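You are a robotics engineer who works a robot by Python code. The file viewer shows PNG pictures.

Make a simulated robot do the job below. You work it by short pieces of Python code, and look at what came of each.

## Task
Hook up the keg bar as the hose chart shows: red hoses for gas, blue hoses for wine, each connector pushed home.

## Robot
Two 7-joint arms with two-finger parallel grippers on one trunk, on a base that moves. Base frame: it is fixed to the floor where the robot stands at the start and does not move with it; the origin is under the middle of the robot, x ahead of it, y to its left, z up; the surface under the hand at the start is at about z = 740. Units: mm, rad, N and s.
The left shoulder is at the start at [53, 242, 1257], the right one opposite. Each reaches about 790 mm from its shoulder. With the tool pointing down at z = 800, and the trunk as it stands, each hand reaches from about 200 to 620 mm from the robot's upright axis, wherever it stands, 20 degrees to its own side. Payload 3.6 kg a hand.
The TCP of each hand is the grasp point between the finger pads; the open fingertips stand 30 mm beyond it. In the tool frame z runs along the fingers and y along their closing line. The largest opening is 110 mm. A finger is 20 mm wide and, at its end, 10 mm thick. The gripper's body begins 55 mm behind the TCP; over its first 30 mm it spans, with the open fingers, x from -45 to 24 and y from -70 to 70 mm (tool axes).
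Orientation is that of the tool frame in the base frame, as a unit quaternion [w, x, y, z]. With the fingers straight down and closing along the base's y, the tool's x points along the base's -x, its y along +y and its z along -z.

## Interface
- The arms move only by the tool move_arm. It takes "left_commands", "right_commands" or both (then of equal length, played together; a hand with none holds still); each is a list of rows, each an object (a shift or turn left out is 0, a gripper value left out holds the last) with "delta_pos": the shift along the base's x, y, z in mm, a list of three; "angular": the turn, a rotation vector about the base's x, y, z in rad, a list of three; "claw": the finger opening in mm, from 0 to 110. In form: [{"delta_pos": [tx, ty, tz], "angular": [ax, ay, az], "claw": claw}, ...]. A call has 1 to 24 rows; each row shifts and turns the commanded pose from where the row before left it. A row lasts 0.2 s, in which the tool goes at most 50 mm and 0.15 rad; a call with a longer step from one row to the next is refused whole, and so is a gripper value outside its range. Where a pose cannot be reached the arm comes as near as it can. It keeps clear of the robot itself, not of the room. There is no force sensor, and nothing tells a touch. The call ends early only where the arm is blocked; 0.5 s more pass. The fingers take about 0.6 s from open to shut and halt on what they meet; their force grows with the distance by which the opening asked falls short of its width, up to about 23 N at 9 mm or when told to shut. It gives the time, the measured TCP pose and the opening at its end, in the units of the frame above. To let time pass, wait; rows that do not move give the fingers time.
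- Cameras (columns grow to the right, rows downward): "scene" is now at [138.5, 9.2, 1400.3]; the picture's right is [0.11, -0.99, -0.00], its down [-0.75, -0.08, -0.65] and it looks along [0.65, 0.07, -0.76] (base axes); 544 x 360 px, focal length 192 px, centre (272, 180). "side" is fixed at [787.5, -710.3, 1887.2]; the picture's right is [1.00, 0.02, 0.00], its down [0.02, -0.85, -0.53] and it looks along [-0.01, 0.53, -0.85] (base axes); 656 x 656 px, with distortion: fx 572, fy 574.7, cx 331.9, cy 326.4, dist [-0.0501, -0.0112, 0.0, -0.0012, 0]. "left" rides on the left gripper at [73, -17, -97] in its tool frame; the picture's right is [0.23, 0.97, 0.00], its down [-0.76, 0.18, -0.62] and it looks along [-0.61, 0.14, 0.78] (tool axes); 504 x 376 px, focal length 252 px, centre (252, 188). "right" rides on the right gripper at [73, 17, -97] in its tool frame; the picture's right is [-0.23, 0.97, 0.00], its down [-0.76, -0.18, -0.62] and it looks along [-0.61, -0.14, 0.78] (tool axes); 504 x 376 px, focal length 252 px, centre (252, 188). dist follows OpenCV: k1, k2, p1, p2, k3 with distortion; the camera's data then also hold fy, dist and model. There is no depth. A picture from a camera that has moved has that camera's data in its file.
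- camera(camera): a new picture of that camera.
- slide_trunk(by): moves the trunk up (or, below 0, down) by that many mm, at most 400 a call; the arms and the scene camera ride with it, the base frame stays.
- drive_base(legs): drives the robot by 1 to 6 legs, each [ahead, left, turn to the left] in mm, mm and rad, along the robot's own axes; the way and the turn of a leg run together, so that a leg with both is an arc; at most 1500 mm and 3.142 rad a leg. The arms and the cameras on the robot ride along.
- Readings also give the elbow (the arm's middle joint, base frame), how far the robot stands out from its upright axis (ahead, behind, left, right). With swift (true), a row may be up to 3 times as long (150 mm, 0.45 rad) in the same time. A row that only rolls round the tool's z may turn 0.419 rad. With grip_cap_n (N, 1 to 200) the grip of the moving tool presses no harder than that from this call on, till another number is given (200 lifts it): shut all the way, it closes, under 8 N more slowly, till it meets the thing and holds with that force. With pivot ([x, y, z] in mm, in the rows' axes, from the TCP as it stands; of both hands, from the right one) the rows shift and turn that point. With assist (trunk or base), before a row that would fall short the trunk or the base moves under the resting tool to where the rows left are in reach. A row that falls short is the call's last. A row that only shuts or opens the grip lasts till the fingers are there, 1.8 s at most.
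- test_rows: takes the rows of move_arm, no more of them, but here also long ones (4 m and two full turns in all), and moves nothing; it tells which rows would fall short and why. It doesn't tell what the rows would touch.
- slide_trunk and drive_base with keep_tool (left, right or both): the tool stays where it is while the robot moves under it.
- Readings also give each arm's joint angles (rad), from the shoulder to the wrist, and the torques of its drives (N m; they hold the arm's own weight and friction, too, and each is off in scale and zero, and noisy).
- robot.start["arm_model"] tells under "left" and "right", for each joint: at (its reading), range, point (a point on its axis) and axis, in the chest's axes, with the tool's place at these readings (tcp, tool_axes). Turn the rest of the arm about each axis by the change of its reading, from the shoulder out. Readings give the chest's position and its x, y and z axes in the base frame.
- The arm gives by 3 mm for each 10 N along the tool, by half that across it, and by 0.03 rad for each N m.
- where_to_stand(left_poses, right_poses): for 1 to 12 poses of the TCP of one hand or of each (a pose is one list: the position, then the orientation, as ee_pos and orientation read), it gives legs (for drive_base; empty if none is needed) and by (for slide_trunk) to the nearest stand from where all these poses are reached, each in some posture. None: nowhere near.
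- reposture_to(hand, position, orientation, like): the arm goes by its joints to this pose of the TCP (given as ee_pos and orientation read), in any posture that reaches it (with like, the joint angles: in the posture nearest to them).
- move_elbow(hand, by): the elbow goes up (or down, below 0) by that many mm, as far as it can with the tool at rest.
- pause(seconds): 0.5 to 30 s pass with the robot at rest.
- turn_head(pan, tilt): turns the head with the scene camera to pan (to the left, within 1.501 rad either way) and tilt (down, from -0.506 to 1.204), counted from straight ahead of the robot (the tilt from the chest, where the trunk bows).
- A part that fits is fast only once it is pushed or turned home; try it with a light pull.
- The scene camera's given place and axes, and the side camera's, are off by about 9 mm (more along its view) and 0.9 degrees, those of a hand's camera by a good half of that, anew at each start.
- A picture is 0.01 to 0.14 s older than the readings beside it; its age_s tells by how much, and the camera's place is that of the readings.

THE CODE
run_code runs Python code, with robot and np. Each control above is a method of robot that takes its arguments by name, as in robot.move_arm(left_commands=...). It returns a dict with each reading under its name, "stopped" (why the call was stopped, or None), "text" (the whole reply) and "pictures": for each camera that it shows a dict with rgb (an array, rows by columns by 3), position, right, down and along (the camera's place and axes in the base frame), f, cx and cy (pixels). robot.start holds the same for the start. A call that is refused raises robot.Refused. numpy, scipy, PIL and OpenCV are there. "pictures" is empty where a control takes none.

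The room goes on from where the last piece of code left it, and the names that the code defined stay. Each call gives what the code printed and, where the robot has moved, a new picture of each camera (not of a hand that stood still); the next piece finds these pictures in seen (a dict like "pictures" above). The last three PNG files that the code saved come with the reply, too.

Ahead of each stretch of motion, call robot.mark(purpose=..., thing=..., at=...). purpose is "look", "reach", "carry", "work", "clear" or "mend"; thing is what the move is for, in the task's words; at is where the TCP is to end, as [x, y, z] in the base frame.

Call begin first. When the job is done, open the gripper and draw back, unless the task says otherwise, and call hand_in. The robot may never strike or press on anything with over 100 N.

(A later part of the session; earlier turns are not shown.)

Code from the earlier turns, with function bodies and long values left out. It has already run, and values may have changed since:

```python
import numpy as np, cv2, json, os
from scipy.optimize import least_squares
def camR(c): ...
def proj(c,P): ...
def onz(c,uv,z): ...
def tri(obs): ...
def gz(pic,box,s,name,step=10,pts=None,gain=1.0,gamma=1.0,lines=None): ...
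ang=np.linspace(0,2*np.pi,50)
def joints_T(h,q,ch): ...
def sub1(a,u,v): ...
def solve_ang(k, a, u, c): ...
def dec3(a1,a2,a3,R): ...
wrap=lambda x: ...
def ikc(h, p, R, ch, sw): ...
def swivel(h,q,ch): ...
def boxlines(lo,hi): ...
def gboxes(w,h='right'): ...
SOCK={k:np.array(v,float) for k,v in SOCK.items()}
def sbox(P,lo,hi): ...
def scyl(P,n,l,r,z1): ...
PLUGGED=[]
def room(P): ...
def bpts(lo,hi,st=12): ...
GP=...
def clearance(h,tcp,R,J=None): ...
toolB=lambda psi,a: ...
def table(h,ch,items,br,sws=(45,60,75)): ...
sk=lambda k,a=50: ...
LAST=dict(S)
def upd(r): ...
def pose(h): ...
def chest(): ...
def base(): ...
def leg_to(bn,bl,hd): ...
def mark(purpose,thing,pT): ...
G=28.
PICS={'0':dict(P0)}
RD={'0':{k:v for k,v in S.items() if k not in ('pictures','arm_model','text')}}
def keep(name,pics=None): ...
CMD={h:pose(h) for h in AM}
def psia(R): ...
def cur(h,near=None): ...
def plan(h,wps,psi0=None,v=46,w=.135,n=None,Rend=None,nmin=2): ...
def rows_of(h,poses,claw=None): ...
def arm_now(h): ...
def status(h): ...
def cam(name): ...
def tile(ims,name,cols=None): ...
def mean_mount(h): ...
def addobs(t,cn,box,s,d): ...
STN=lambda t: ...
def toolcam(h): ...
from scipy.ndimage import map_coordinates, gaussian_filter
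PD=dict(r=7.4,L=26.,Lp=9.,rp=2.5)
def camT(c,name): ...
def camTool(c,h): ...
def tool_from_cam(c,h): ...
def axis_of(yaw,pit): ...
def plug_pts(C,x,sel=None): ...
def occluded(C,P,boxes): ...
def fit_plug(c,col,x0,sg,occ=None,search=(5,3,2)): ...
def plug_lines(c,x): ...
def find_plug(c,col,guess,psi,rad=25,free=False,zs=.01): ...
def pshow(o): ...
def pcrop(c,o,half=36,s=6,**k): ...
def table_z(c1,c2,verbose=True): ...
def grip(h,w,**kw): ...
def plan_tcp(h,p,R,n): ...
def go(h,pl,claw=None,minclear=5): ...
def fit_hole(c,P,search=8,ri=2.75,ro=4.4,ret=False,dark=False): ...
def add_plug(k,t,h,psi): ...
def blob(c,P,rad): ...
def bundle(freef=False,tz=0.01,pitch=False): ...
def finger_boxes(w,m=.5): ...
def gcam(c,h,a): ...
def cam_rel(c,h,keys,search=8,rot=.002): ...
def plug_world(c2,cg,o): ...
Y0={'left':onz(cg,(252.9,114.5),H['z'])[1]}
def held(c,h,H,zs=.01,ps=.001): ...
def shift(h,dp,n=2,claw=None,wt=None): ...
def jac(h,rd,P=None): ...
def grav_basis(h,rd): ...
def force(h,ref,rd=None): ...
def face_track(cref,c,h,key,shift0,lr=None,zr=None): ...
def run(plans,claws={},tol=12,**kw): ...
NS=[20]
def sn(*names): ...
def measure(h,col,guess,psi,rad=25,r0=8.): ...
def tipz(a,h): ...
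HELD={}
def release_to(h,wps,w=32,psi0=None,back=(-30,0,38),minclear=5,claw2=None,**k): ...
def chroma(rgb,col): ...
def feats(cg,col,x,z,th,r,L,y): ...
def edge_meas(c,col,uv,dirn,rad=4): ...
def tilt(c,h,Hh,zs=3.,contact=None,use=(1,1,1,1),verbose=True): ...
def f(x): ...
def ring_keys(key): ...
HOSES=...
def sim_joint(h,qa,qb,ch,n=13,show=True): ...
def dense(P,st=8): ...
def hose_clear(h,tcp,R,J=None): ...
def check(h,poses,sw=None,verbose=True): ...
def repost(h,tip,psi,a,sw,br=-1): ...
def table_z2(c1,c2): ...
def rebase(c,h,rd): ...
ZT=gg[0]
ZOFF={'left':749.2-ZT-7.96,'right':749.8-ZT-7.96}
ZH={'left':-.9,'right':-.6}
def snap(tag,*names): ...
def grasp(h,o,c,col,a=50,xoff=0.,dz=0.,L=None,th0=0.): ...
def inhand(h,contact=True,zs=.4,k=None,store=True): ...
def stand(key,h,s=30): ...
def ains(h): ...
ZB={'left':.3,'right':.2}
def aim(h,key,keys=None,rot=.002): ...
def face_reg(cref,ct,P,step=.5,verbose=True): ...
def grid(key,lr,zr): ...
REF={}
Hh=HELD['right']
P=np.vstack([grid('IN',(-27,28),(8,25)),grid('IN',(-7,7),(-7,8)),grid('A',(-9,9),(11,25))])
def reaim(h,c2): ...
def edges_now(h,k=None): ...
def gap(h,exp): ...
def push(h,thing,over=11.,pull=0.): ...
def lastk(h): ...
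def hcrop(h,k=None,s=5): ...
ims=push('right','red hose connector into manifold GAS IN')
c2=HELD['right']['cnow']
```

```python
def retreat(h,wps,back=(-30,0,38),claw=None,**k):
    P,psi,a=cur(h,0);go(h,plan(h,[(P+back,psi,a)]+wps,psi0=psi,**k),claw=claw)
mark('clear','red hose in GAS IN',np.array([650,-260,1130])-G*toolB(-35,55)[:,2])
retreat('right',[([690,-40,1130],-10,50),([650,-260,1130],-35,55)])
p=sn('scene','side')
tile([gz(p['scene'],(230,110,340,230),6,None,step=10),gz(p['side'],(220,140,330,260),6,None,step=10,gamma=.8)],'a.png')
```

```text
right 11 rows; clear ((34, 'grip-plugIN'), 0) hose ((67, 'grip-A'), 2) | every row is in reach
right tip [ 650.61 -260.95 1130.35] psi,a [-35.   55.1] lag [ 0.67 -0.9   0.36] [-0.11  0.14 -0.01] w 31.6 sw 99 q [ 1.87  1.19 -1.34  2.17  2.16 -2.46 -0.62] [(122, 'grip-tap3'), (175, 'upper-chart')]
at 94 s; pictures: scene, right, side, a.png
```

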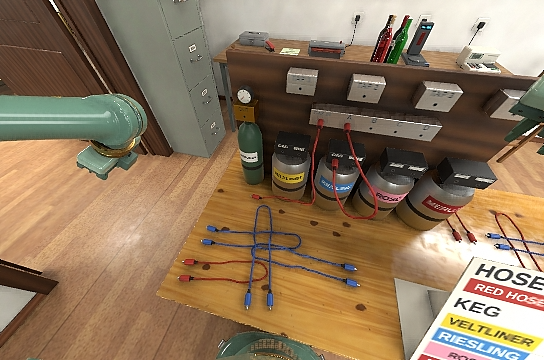

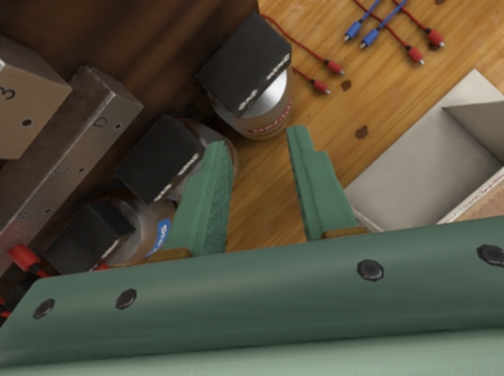

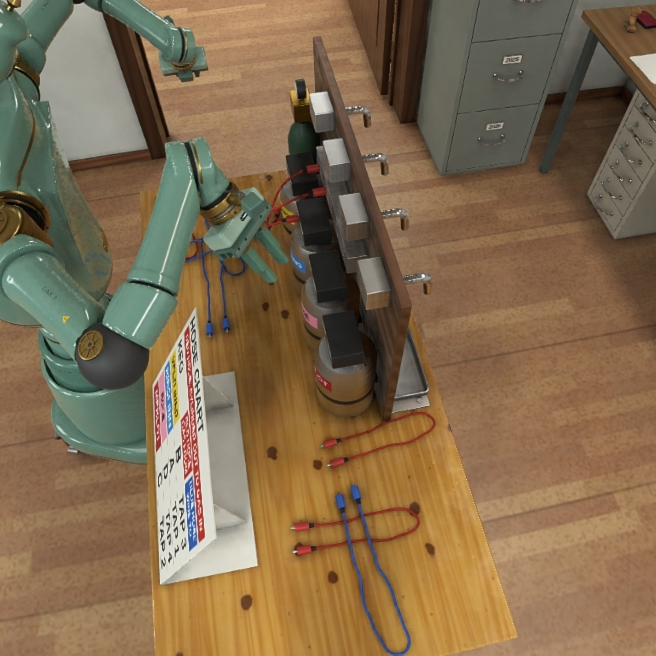

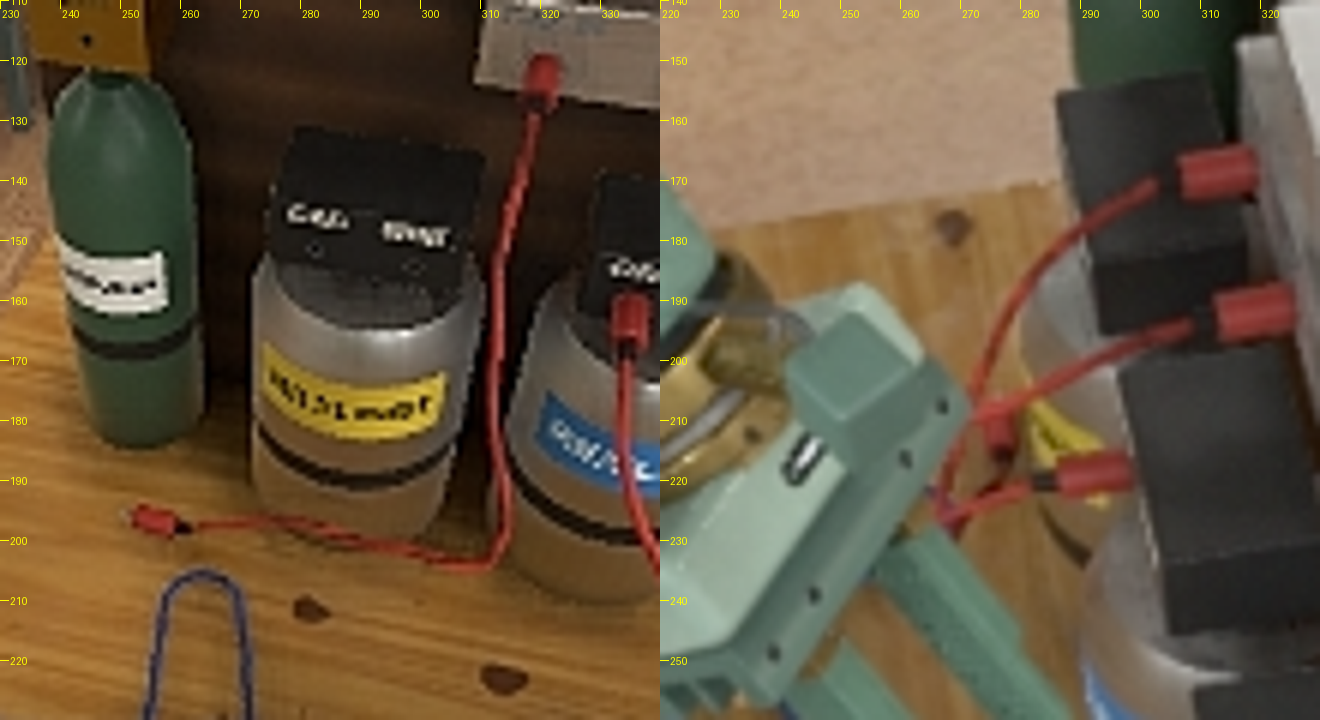

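```python
p=PICS[str(NS[0])];cs,cd=camT(p['scene'],'scene'),camT(p['side'],'side')
print(tri([(cs,(255.5,196.6)),(cd,(276.8,211.8))]),tri([(cs,(261,198)),(cd,(277,217.5))]),onz(cs,(250.5,195.5),ZT+7.5),onz(cs,(255.5,196.6),ZT+7.5),onz(cs,(261.5,198.2),ZT+7.5))
print('check A',tri([(cs,(334.8,163)),(cd,(292,218.8))]))
ch=chest()
def tryposes(h,tip,psis,As,br=-1,sw=75):
    for psi in psis:
        for a in As:
            R=toolB(psi,a);t=np.array(tip,float)-G*R[:,2];o=[x for x in ikc(h,t,R,chest(),sw) if np.sign(x[0][5])==br];J=joints_T(h,o[0][0],chest()) if o else None
            print(psi,a,clearance(h,t,R,J)[:2],hose_clear(h,t,R,J)[:2],'m %.2f'%o[0][1] if o else 'no ik')
HOSES['IN']=np.array([[744,71,1036],[700,71,1020],[665,70,970],[645,68,900],[635,70,830],[645,110,800],[680,180,775],[685,225,755]],float)
tryposes('left',[690,247,750],(80,70),(50,60,70,80))
```

```text
(array([687.49, 245.89, 746.04]), [array([0.1, 0.2]), array([ 0.2, -0.3])]) (array([685.08, 223.79, 747.83]), [array([0.1, 0.3]), array([ 0.2, -0.4])]) [686.39 265.07 749.2 ] [686.27 245.65 749.2 ] [684.93 222.22 749.2 ]
check A (array([705.22,  11.97, 959.99]), [array([0.2, 0.4]), array([ 0.2, -0.5])])
80 50 [(-37, 'grip-keg1'), (-21, 'wrist-keg1')] [(-1, 'wrist-IN'), (1, 'fore-IN')] m 0.08
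80 60 [(-34, 'grip-keg1'), (-22, 'fore-keg1')] [(7, 'grip-IN'), (28, 'wrist-IN')] m 0.27
80 70 [(-22, 'grip-keg1'), (-15, 'wrist-keg1')] [(9, 'grip-IN'), (61, 'wrist-IN')] m 0.39
80 80 [(-4, 'grip-keg1'), (-1, 'fore-keg1')] [(11, 'grip-IN'), (84, 'wrist-IN')] m 0.48
70 50 [(-22, 'grip-keg1'), (-3, 'wrist-keg1')] [(3, 'wrist-IN'), (4, 'grip-IN')] m 0.26
70 60 [(-22, 'grip-keg1'), (-6, 'wrist-keg1')] [(7, 'grip-IN'), (32, 'wrist-IN')] m 0.36
70 70 [(-19, 'grip-keg1'), (-4, 'wrist-keg1')] [(9, 'grip-IN'), (63, 'wrist-IN')] m 0.45
70 80 [(-8, 'grip-keg1'), (5, 'fore-keg1')] [(11, 'grip-IN'), (84, 'wrist-IN')] m 0.51
at 94 s; pictures: none, as the robot has not moved
```

```python
KL=[(SOCK['G%d'%i][1]+SOCK['W%d'%i][1])/2 for i in (1,2,3,4)]
def circ(c,n,l,r,z): return proj(c,np.c_[n+r*np.cos(ang),l+r*np.sin(ang),0*ang+z])
c=camT(PICS['3']['left'],'left');i1=gz(c,(330,60,504,260),3,None,gamma=.6,step=20,lines=[circ(c,779,281,40,z) for z in (745,830)])
c=camT(PICS['36']['right'],'right');i2=gz(c,(0,0,260,260),2.3,None,gamma=.6,step=20,lines=[circ(c,755,l,60,z) for z in (750,830) for l in KL[:2]])
tile([i1,i2],'a.png')
def fclear(h,tip,psi,a,w):
    R=toolB(psi,a);t=np.array(tip,float)-G*R[:,2];P=np.vstack([bpts((-12,s*w/2,-72),(12,s*(w/2+16),28),8) if s>0 else bpts((-12,-w/2-16,-72),(12,-w/2,28),8) for s in(1,-1)])@R.T+t;d=room(P);d.pop('table');k=min(d,key=lambda k:d[k].min());return round(d[k].min()),k
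for psi in (85,78,72):
    for a in (57,65):
        d=axis_of(np.radians(psi),0);rt=np.array([d[1],-d[0],0]);tip=np.array([686.5,245.7,750])-rt*(53-7.5-5);R=toolB(psi,a)
        print(psi,a,tip.round(),clearance('left',tip-G*R[:,2],R)[:2],fclear('left',tip,psi,a,106),hose_clear('left',tip-G*R[:,2],R)[:2])
```

```text
85 57 [646. 249. 750.] [(-1, 'grip-keg1'), (13, 'wrist-keg1')] (2, 'keg1') [(12, 'grip-IN'), (21, 'wrist-IN')]
85 65 [646. 249. 750.] [(3, 'grip-keg1'), (15, 'wrist-keg1')] (9, 'keg1') [(13, 'grip-IN'), (46, 'wrist-IN')]
78 57 [647. 254. 750.] [(9, 'grip-keg1'), (25, 'wrist-keg1')] (7, 'keg1') [(14, 'grip-IN'), (32, 'wrist-IN')]
78 65 [647. 254. 750.] [(11, 'grip-keg1'), (26, 'wrist-keg1')] (12, 'keg1') [(15, 'grip-IN'), (55, 'wrist-IN')]
72 57 [648. 258. 750.] [(19, 'grip-keg1'), (35, 'wrist-keg1')] (12, 'keg1') [(16, 'grip-IN'), (43, 'wrist-IN')]
72 65 [648. 258. 750.] [(19, 'grip-keg1'), (35, 'wrist-keg1')] (16, 'keg1') [(17, 'grip-IN'), (64, 'wrist-IN')]
at 94 s; pictures: a.png
```

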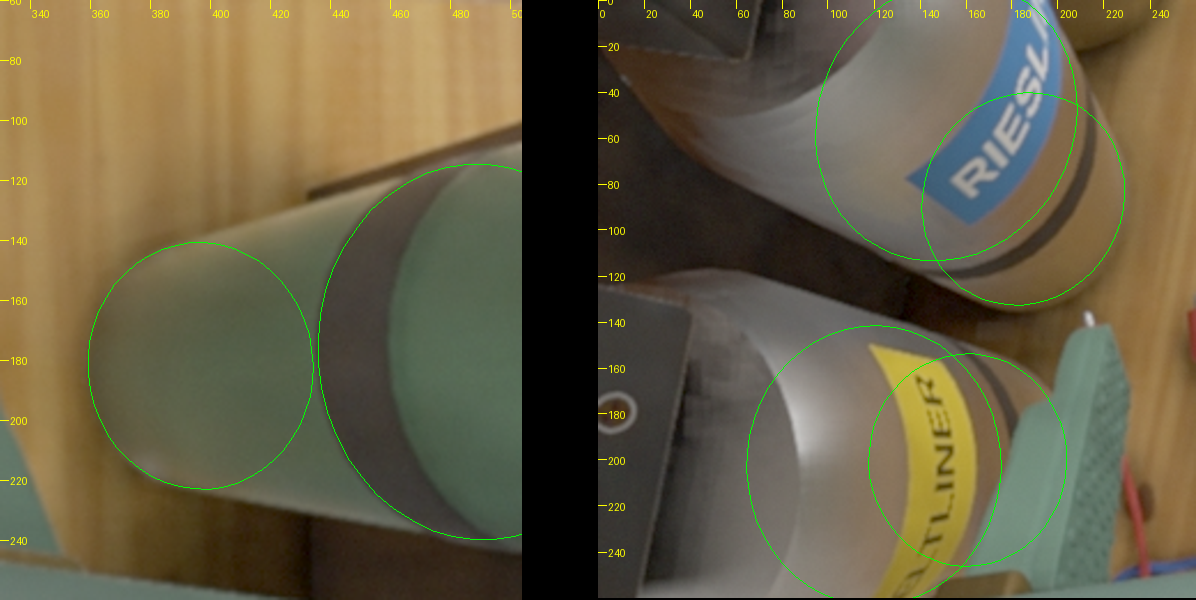

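```python
import inspect
print(status('left')); print(status('right'))
```

```text
left tip [517.79 559.67 979.39] psi,a [89.9 49.6] lag [-2.22 -0.49 -0.75] [ 0.44  0.09 -0.13] w 32.2 sw 73 q [ 2.04  1.07 -2.14  2.03  1.88 -2.2   0.02] [(213, 'fore-reg'), (214, 'wrist-reg')]
None
right tip [ 650.61 -260.95 1130.35] psi,a [-35.   55.1] lag [ 0.67 -0.9   0.36] [-0.11  0.14 -0.01] w 31.6 sw 99 q [ 1.87  1.19 -1.34  2.17  2.16 -2.46 -0.62] [(122, 'grip-tap3'), (175, 'upper-chart')]
None
at 94 s; pictures: none, as the robot has not moved
```

```python
p=sn('scene','side','left')
gz(p['scene'],(0,0,544,360),2,'a.png',step=50)
gz(p['side'],(0,0,656,656),1.6,'b.png',step=50)
gz(p['left'],(0,0,504,376),2,'c.png',step=50)
```

```text
at 94 s; pictures: a.png, b.png, c.png
```

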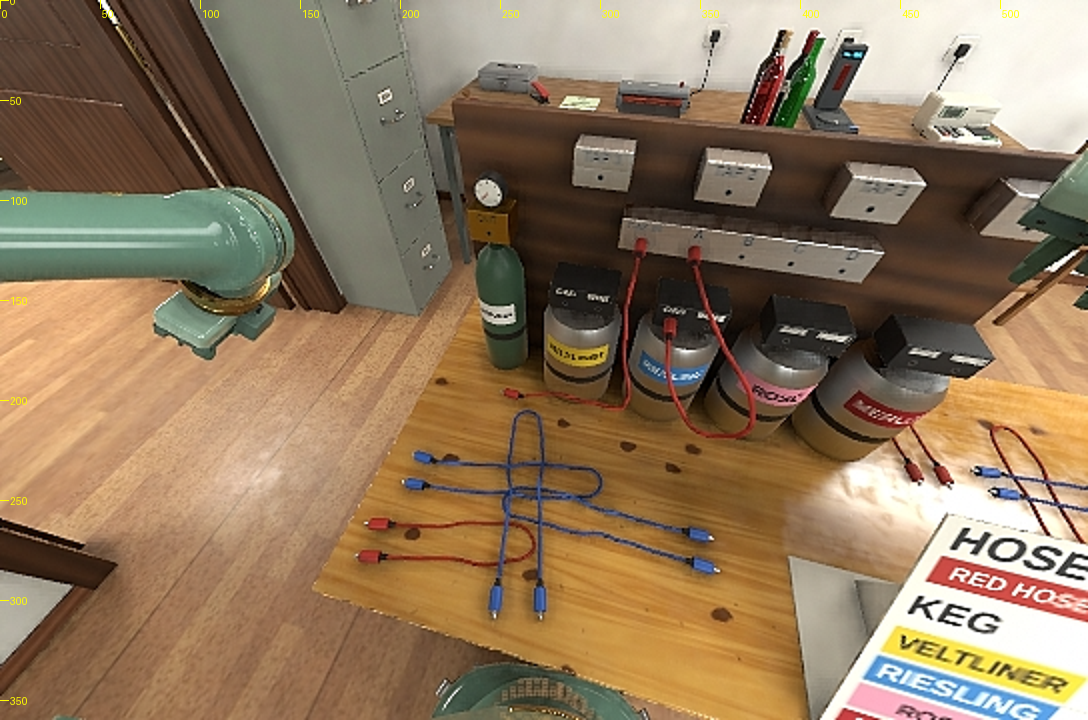

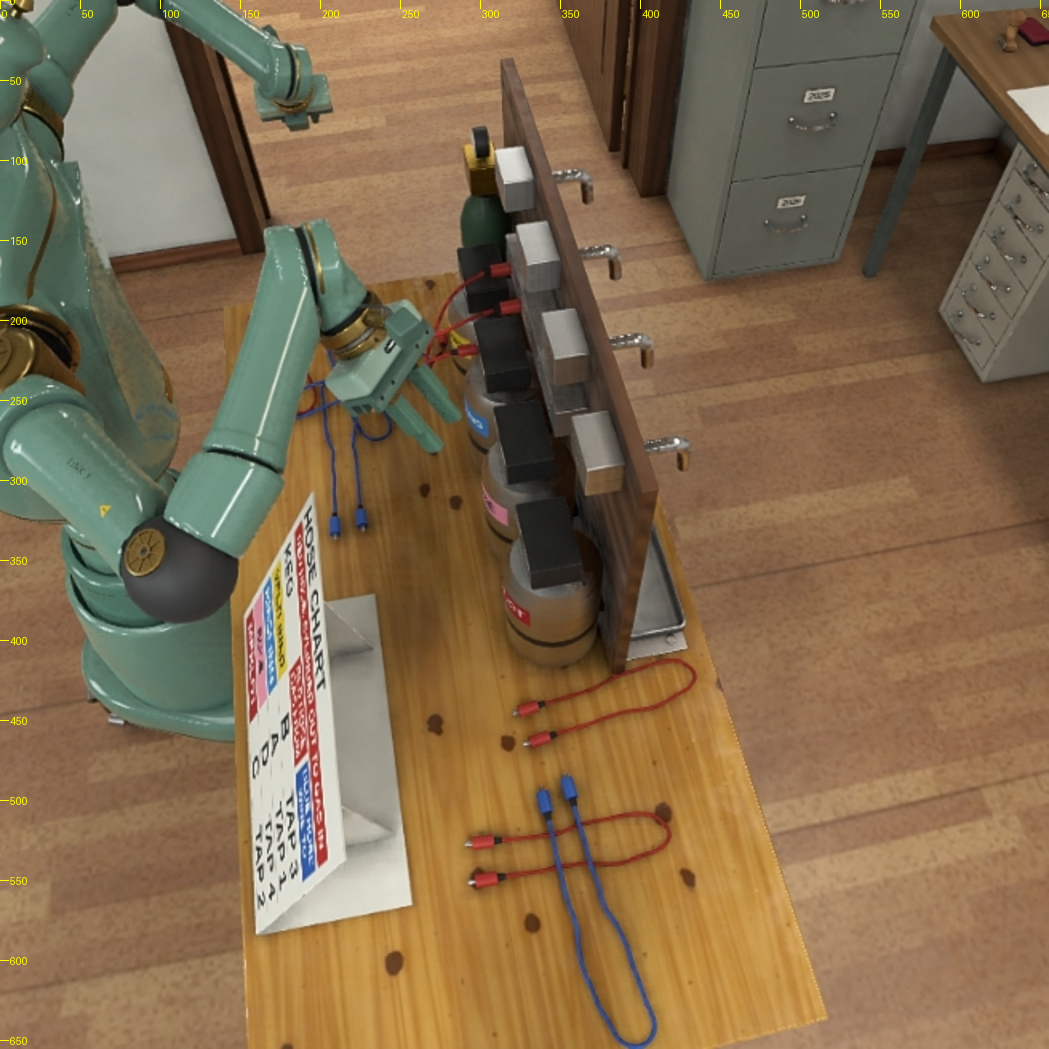

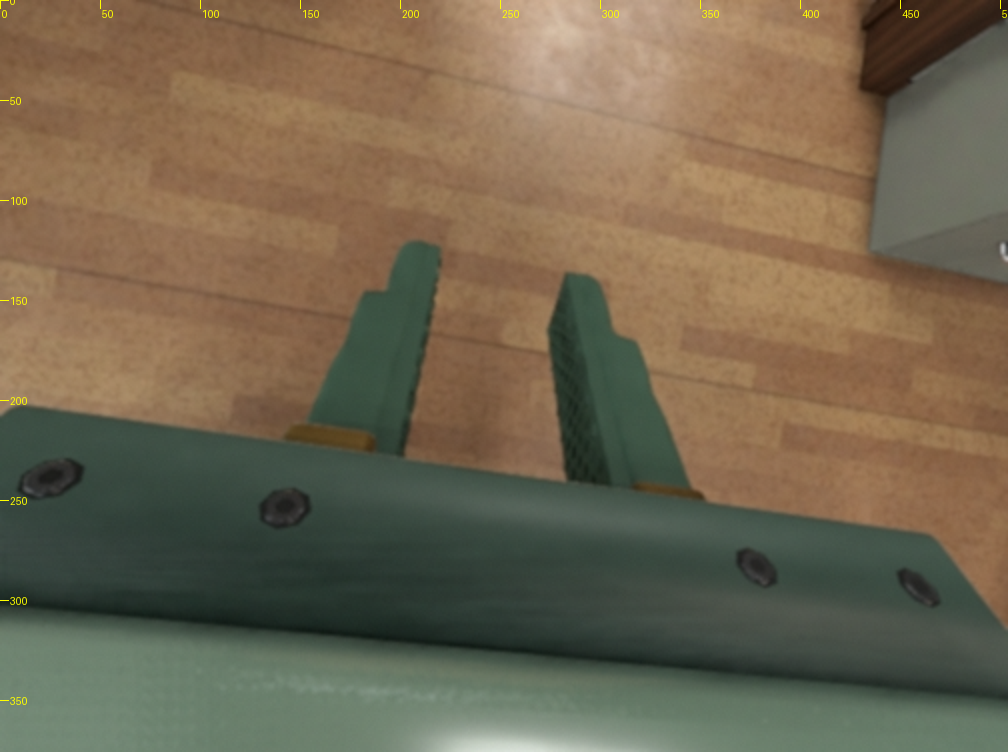

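```python
h='left'
print(HOSES['IN'])
for psi,a in [(72,57),(75,57),(75,60),(78,62)]:
    for tip in [(647,255,tipz(a,h)),(647,255,800)]:
        R=toolB(psi,a);t=np.array(tip)-G*R[:,2]
        print(psi,a,tip[2],fclear(h,tip,psi,a,106),clearance(h,t,R)[:2],hose_clear(h,t,R)[:2])
pl=plan(h,[((590,380,880),82,54),((643,258,795),75,57)])
check(h,pl)
pl2=plan(h,[((590,380,880),82,54),((643,258,795),75,57),((647,255,750),75,57),((625,262,750),75,57),((625,262,800),70,57),((640,281,1000),20,57),((700,281,1030),0,57)])
check(h,pl2)
```

```text
[[ 744.   71. 1036.]
 [ 700.   71. 1020.]
 [ 665.   70.  970.]
 [ 645.   68.  900.]
 [ 635.   70.  830.]
 [ 645.  110.  800.]
 [ 680.  180.  775.]
 [ 685.  225.  755.]]
72 57 748.3637314860412 (11, 'keg1') [(19, 'grip-keg1'), (35, 'wrist-keg1')] [(15, 'grip-IN'), (41, 'wrist-IN')]
72 57 800 (11, 'keg1') [(19, 'grip-keg1'), (35, 'wrist-keg1')] [(42, 'grip-IN'), (47, 'wrist-IN')]
75 57 748.3637314860412 (9, 'keg1') [(14, 'grip-keg1'), (30, 'wrist-keg1')] [(15, 'grip-IN'), (36, 'wrist-IN')]
75 57 800 (9, 'keg1') [(14, 'grip-keg1'), (30, 'wrist-keg1')] [(42, 'grip-IN'), (43, 'wrist-IN')]
75 60 747.9720508075688 (10, 'keg1') [(14, 'grip-keg1'), (30, 'wrist-keg1')] [(15, 'grip-IN'), (44, 'wrist-IN')]
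75 60 800 (10, 'keg1') [(14, 'grip-keg1'), (31, 'wrist-keg1')] [(42, 'grip-IN'), (50, 'wrist-IN')]
78 62 747.7006108135769 (10, 'keg1') [(10, 'grip-keg1'), (26, 'wrist-keg1')] [(14, 'grip-IN'), (47, 'wrist-IN')]
78 62 800 (10, 'keg1') [(10, 'grip-keg1'), (27, 'wrist-keg1')] [(43, 'grip-IN'), (52, 'wrist-IN')]
left 10 rows; clear ((19, 'grip-keg1'), 9) hose ((40, 'grip-IN'), 9) | every row is in reach
left 22 rows; clear ((15, 'grip-keg1'), 9) hose ((17, 'grip-IN'), 9) | every row is in reach
at 94 s; pictures: scene, side
```

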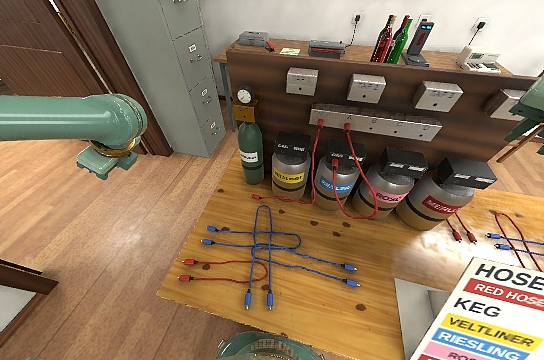

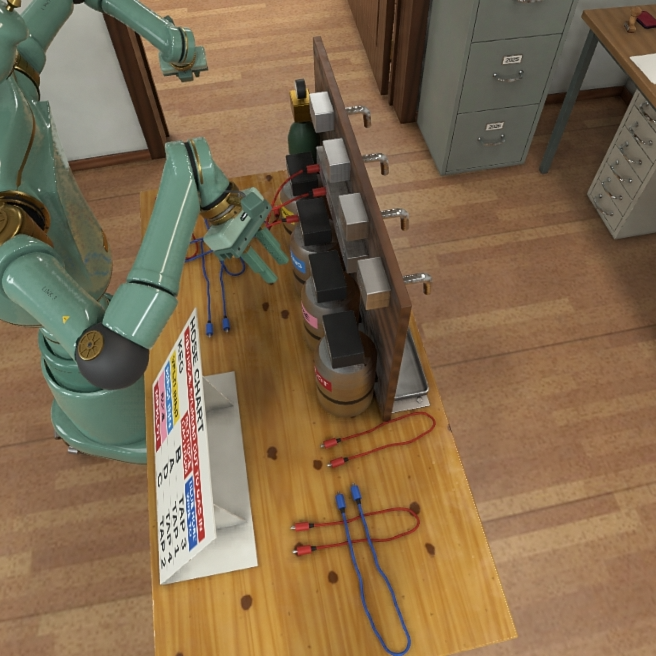

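```python
h='left'
pl=plan(h,[((590,380,880),82,54),((644,258,792),73,57)])
mark('reach','loose connector of the red hose in GAS IN',pl[-1][0])
go(h,pl,claw=list(np.linspace(40,106,len(pl))))
o,c=measure(h,'R',[686.5,245.7],88,r0=7.5)
gz(c,(0,0,504,376),2,'a.png',step=50,lines=plug_lines(c,o['x']))
```

```text
left 10 rows; clear ((21, 'grip-keg1'), 9) hose ((37, 'grip-IN'), 9) | every row is in reach
left tip [642.49 255.11 791.41] psi,a [73. 57.] lag [-1.37 -2.92 -0.58] [0.06 0.34 0.02] w 106.5 sw 78 q [ 1.48  0.13 -1.97  1.3   1.67 -1.89 -0.05] [(21, 'grip-keg1'), (37, 'wrist-keg1')]
found P [685.81 240.99 749.27] psi 87.0 pit 0.0 r 7.57 L 26.64 n [13, 13, 11, 11] rms 0.44
at 97 s; pictures: scene, left, side, a.png
```

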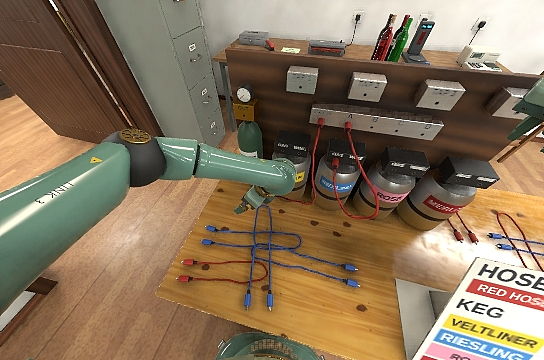

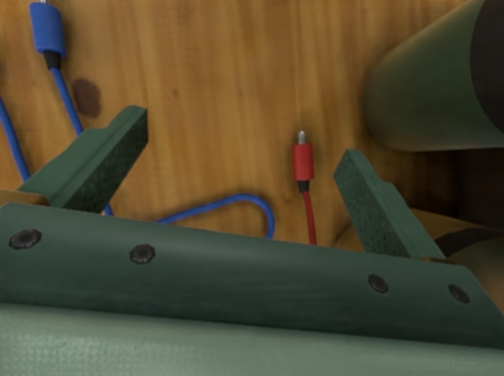

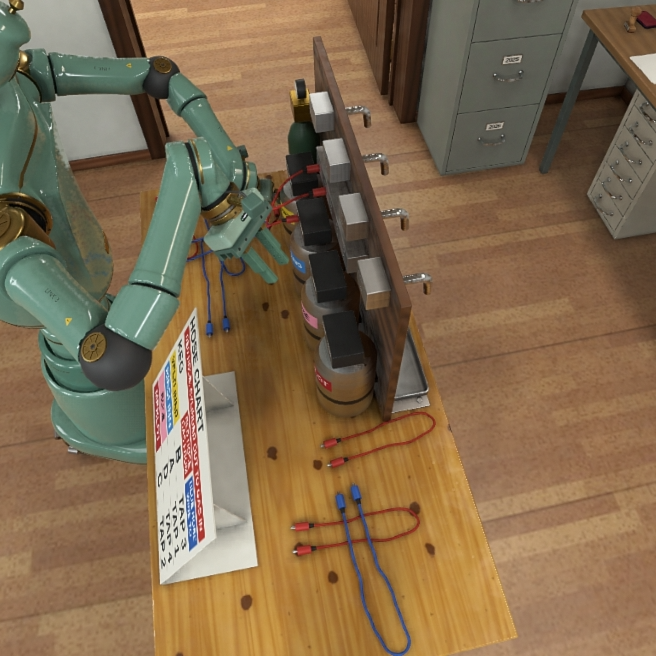

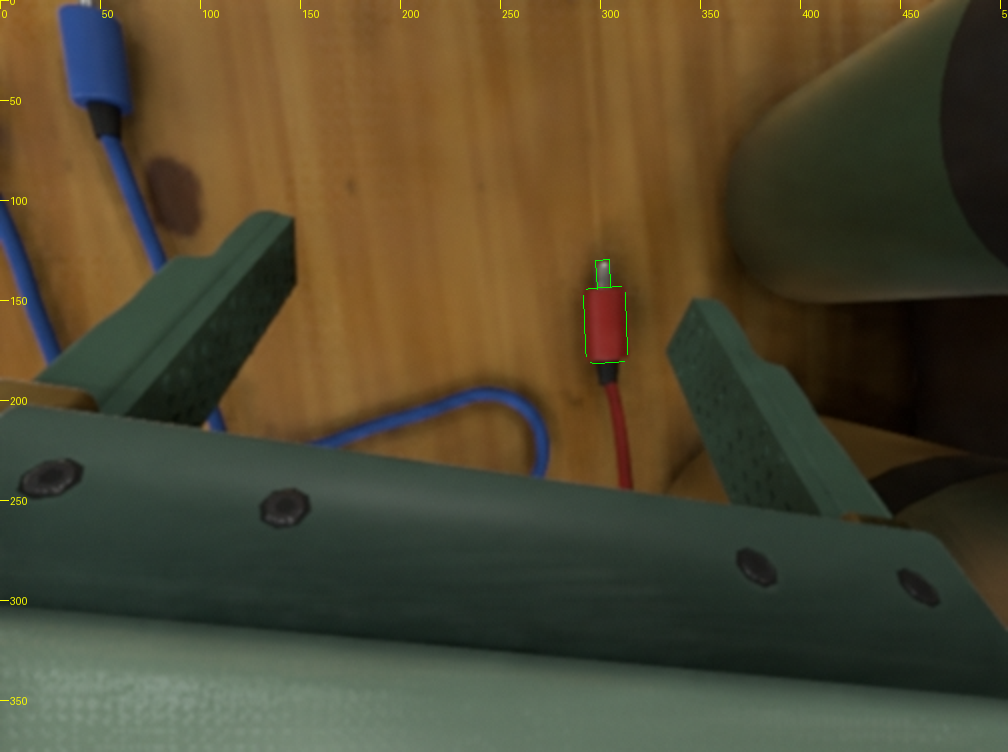

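```python
x=o['x'];pc,Rc=pose(h);tipc=pc+G*Rc[:,2];print(tipc,cur(h))
for psi in (73,76,79):
    rt=np.array([np.sin(np.radians(psi)),-np.cos(np.radians(psi)),0])
    for off in (43,41):
        tip=x[:3]-off*rt;tip[2]=tipz(57,h);R=toolB(psi,57)
        print(psi,off,tip.round(1),fclear(h,tip,psi,57,110),clearance(h,tip-G*R[:,2],R)[:2],'margin',55-off-7.5-13*np.sin(np.radians(87-psi)))
print(onz(c,(245,192),ZT+3),onz(c,(273,225),ZT+3),onz(c,(311,245),ZT+8))
```

```text
[642.49 255.11 791.41] (array([644., 258., 792.]), np.float64(73.0), np.float64(57.00000000000001))
73 43 [644.7 253.6 748.4] (10, 'keg1') [(19, 'grip-keg1'), (35, 'wrist-keg1')] margin 1.3550153572043193
73 41 [646.6 253.  748.4] (8, 'keg1') [(17, 'grip-keg1'), (33, 'wrist-keg1')] margin 3.3550153572043193
76 43 [644.1 251.4 748.4] (7, 'keg1') [(15, 'grip-keg1'), (31, 'wrist-keg1')] margin 2.0194830601049176
76 41 [646.  250.9 748.4] (5, 'keg1') [(13, 'grip-keg1'), (29, 'wrist-keg1')] margin 4.019483060104918
79 43 [643.6 249.2 748.4] (4, 'keg1') [(10, 'grip-keg1'), (26, 'wrist-keg1')] margin 2.6907496875191494
79 41 [645.6 248.8 748.4] (2, 'keg1') [(8, 'grip-keg1'), (24, 'wrist-keg1')] margin 4.6907496875191494
[641.08 224.13 744.7 ] [659.42 195.98 744.7 ] [686.23 177.5  749.7 ]
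at 97 s; pictures: none, as the robot has not moved
```

```python
lag=tipc-cur(h)[0];lag[2]=0
t1=np.array([646.6,253.,tipz(57,h)+.5])-lag*.7
pl=plan(h,[(t1+[0,0,16],73,57),(t1,73,57)],v=16,w=.1)
mark('reach','loose connector of the red hose in GAS IN',pl[-1][0])
t2=t1+[4,-1,0];R=toolB(72,57)
n1=len(pl)
for s in np.linspace(0,1,6)[1:]:
    Rs=toolB(73-s,57);pl.append((t1+(t2-t1)*s-G*Rs[:,2],Rs))
cw=[110]*n1+[100,82,62,44,28]
print(clearance(h,*pl[-1])[:2])
go(h,pl,claw=cw)
p=sn(h);c=camT(p[h],h)
gz(c,(100,0,400,260),3.4,'a.png',step=20)
print(force(h,RD[str(NS[0]-1)]))
```

```text
[(14, 'grip-keg1'), (30, 'wrist-keg1')]
left 10 rows; clear ((14, 'grip-keg1'), 8) hose ((11, 'grip-IN'), 9) | every row is in reach
left tip [650.89 251.93 749.06] psi,a [71.8 56.8] lag [-0.76 -2.17  0.15] [ 0.22  0.15 -0.21] w 27.9 sw 79 q [ 1.38  0.06 -1.97  1.13  1.55 -1.78 -0.17] [(14, 'grip-keg1'), (30, 'wrist-keg1')]
[-0.38  0.13  0.26]
at 99 s; pictures: scene, left, side, a.png
```

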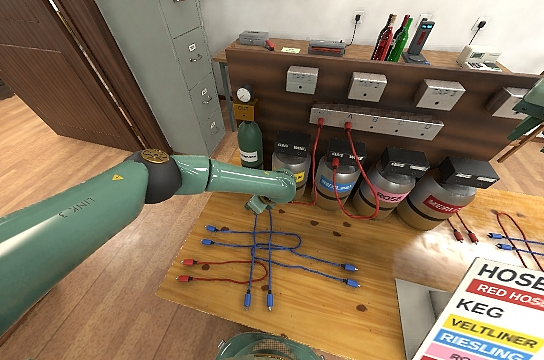

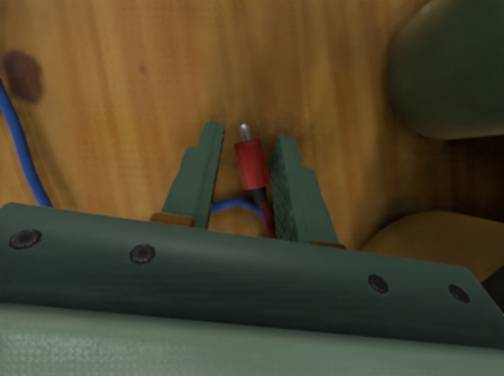

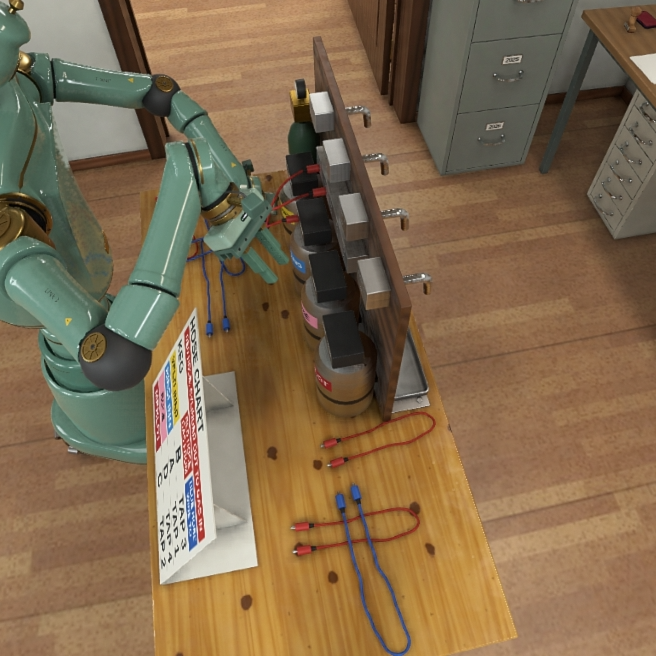

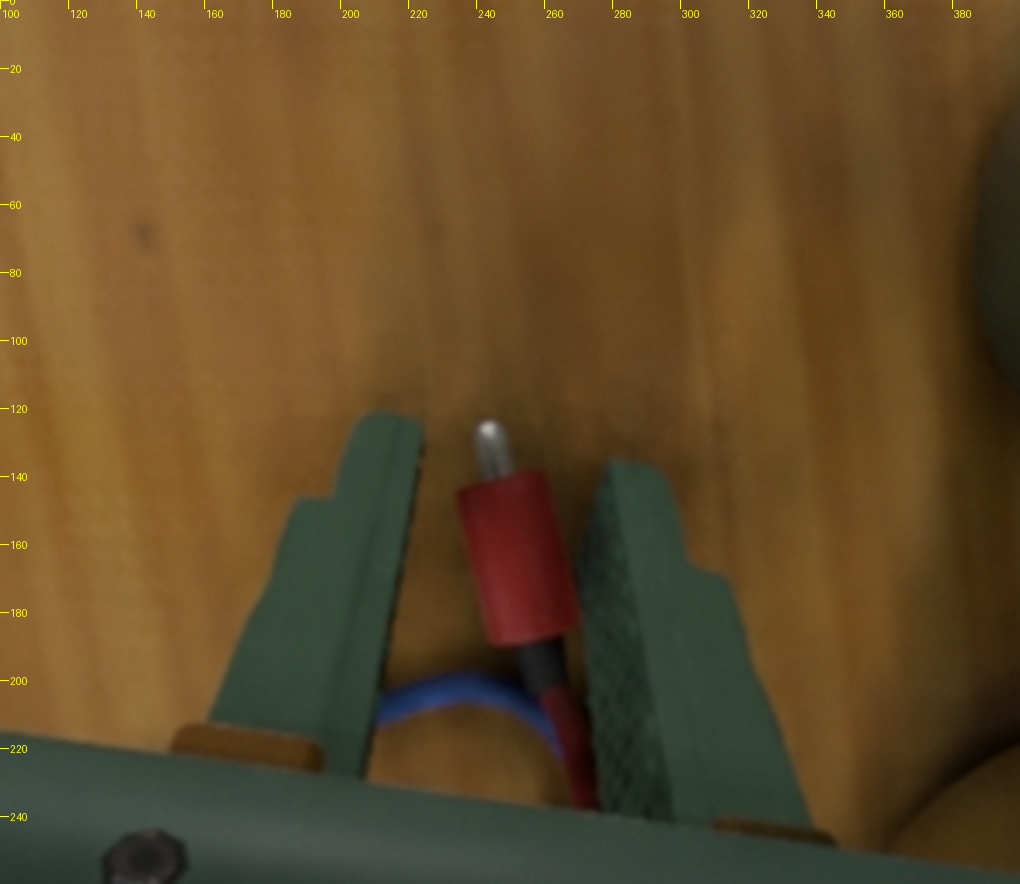

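```python
PD.update(r=7.5,L=26.)
g=onz(c,(252,163),ZT+7.5)
o=find_plug(c,'R',g[:2],94,rad=10,free=True)
x=o['x'].copy();print(pshow(o))
x[2]=ZT+x[5];o=fit_plug(c,'R',x,[3,3,.01,.3,.001,.5,2],search=(2,2));print(pshow(o))
x2=o['x'].copy();x2[5]=7.5;x2[6]=25.7;o2=fit_plug(c,'R',x2,[3,3,4,.3,.2,.05,.1],search=(2,2));print(pshow(o2),o2['sd'])
pc,Rc=pose(h);tipc=pc+G*Rc[:,2];print(tipc,cur(h))
gz(c,(200,100,320,220),8,'a.png',step=20,lines=plug_lines(c,o['x']))
```

```text
P [652.01 242.14 749.2 ] psi 96.8 pit -0.0 r 7.70 L 25.93 n [13, 13, 11, 11] rms 0.33
P [651.98 242.15 749.4 ] psi 96.8 pit -0.0 r 7.68 L 25.89 n [13, 13, 11, 11] rms 0.33
P [651.83 242.08 750.79] psi 96.6 pit -1.1 r 7.58 L 25.65 n [13, 13, 11, 11] rms 0.35 [0.09 0.17 0.7  0.01 0.03 0.05 0.11]
[650.89 251.93 749.06] (array([651.66, 254.02, 748.86]), np.float64(72.0), np.float64(57.00000000000001))
at 99 s; pictures: a.png
```

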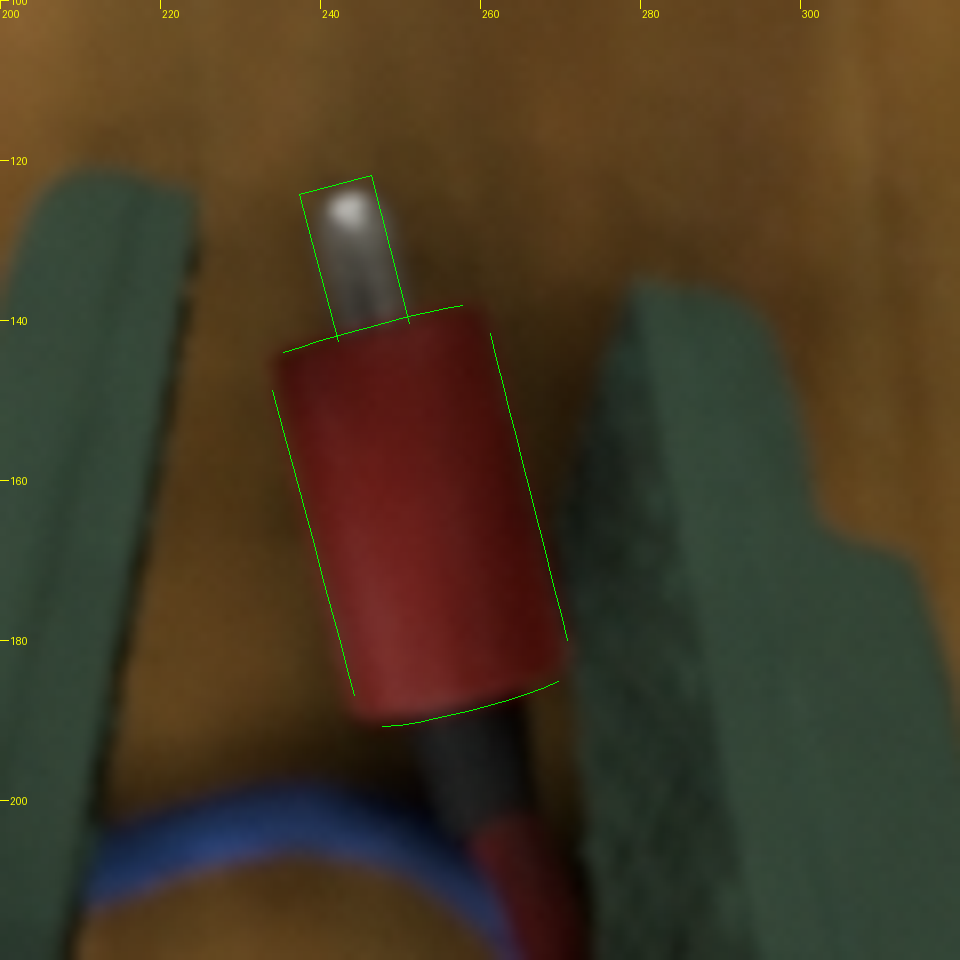

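```python
for n_ in (646,640,634):
    for psi in (80,85,90,95):
        tip=np.array([n_,241,748.5]);R=toolB(psi,57)
        print(n_,psi,clearance(h,tip-G*R[:,2],R)[:2],hose_clear(h,tip-G*R[:,2],R)[:2])
print(GP.min(0),GP.max(0))
for uv in [(212,209),(225,203),(238,202),(250,206),(262,218)]: print(onz(c,uv,ZT+3))
```

```text
646 80 [(5, 'grip-keg1'), (21, 'wrist-keg1')] [(11, 'grip-IN'), (18, 'wrist-IN')]
646 85 [(-3, 'grip-keg1'), (13, 'wrist-keg1')] [(10, 'grip-IN'), (13, 'wrist-IN')]
646 90 [(-10, 'grip-keg1'), (4, 'wrist-keg1')] [(9, 'grip-IN'), (10, 'wrist-IN')]
646 95 [(-15, 'grip-keg1'), (-5, 'wrist-keg1')] [(8, 'grip-IN'), (10, 'wrist-IN')]
640 80 [(10, 'grip-keg1'), (27, 'wrist-keg1')] [(15, 'grip-IN'), (21, 'wrist-IN')]
640 85 [(3, 'grip-keg1'), (19, 'wrist-keg1')] [(12, 'grip-IN'), (15, 'wrist-IN')]
640 90 [(-4, 'grip-keg1'), (10, 'wrist-keg1')] [(11, 'wrist-IN'), (12, 'grip-IN')]
640 95 [(-10, 'grip-keg1'), (0, 'wrist-keg1')] [(10, 'wrist-IN'), (13, 'grip-IN')]
634 80 [(16, 'grip-keg1'), (33, 'wrist-keg1')] [(19, 'grip-IN'), (24, 'wrist-IN')]
634 85 [(9, 'grip-keg1'), (25, 'wrist-keg1')] [(15, 'grip-IN'), (17, 'wrist-IN')]
634 90 [(2, 'grip-keg1'), (16, 'wrist-keg1')] [(13, 'grip-IN'), (13, 'wrist-IN')]
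634 95 [(-4, 'grip-keg1'), (6, 'wrist-keg1')] [(11, 'wrist-IN'), (14, 'grip-IN')]
[ -46.  -60. -112.] [ 25.  60. -10.]
[625.81 220.16 744.7 ]
[633.63 222.44 744.7 ]
[641.1  221.85 744.7 ]
[647.66 218.44 744.7 ]
[653.67 210.24 744.7 ]
at 99 s; pictures: none, as the robot has not moved
```

```python
lag=tipc-cur(h)[0];lag[2]=0
t=np.array([642,241.5,tipz(57,h)])-lag
pl=plan(h,[(t,80,57)],v=8,w=.08)
mark('reach','loose connector of the red hose in GAS IN',pl[-1][0])
go(h,pl,claw=30)
grip(h,0);status(h);w=LAST[h+'_gripper_width']
a=57
Hh=dict(col='R',r=7.5,L=25.7,a=a,x=0.,th=0.,sL=.05);Hh['z']=ZH[h]+Hh['r']-7.5-(tipz(a,h)-tipz(50,h));HELD[h]=Hh
p=sn(h);Hh['pic']=str(NS[0])
gz(p[h],(190,90,320,220),7,'a.png',step=20)
```

```text
left 4 rows; clear ((8, 'grip-keg1'), 3) hose ((14, 'grip-IN'), 2) | every row is in reach
left tip [641.02 243.59 747.57] psi,a [80.1 56.8] lag [-1.66 -0.11 -0.85] [0.24 0.16 0.08] w 30.0 sw 80 q [ 1.36  0.01 -1.96  1.04  1.64 -1.85 -0.05] [(10, 'grip-keg1'), (25, 'wrist-keg1')]
left tip [641.32 243.43 747.97] psi,a [80.1 56.8] lag [-1.29 -0.29 -0.45] [0.27 0.31 0.12] w 14.5 sw 81 q [ 1.36  0.01 -1.95  1.04  1.64 -1.85 -0.05] [(9, 'grip-keg1'), (25, 'wrist-keg1')]
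at 101 s; pictures: scene, left, side, a.png
```

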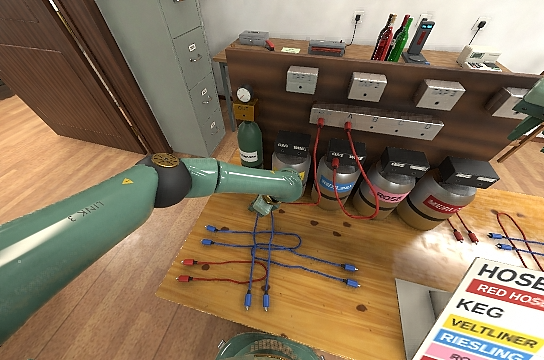

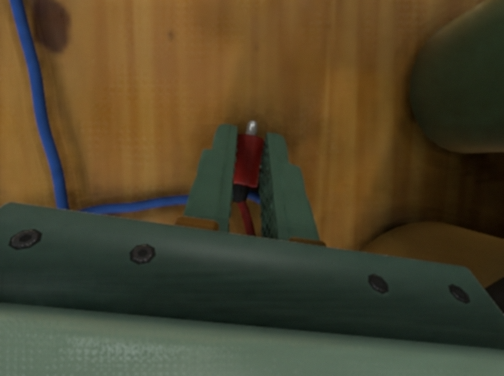

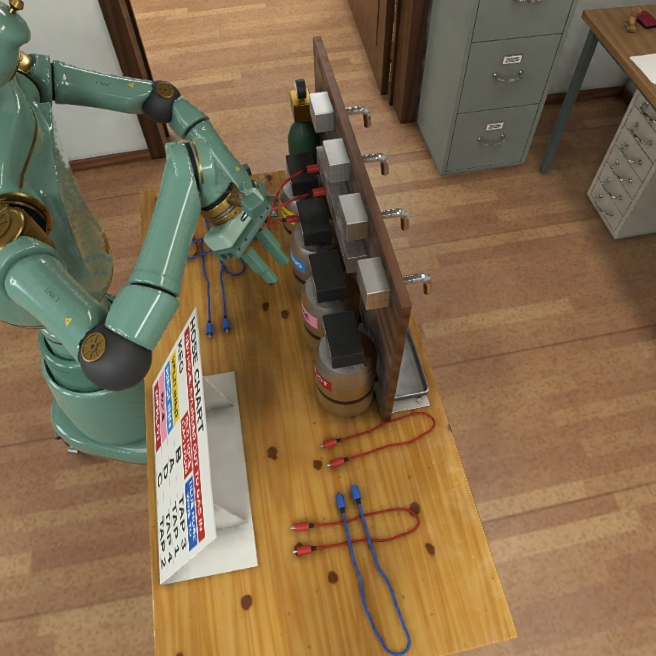

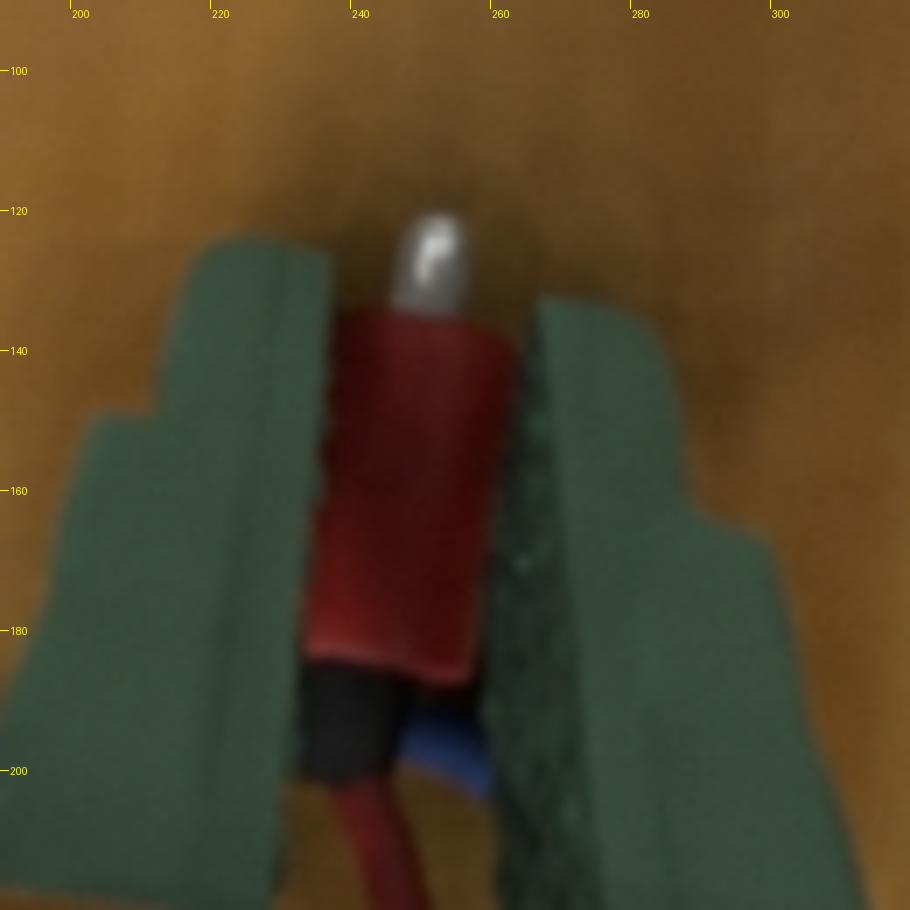

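```python
Hh['x']=-5.
ims=inhand(h,contact=False,zs=2.,store=False)
ims+=inhand(h,contact=True,zs=.4,store=False)
tile(ims,'a.png')
print(Hh['z'],ZH,ZB,ZOFF)
```

```text
tilt fit x -7.76 z 1.24 pitch -3.1 L 25.71  pin z 0.23 res [ 0.4 -0.9  1.  -0.5  0.7  0.2 -0.2]
tilt fit x -7.75 z 0.89 pitch -3.1 L 25.72  pin z -0.12 res [ 0.1 -1.1  1.3 -0.1  0.6  0.4 -0.2]
-0.06376650293784714 {'left': -0.9, 'right': -0.6} {'left': 0.3, 'right': 0.2} {'left': np.float64(-0.4556326102289949), 'right': np.float64(0.14436738977091412)}
at 101 s; pictures: a.png
```

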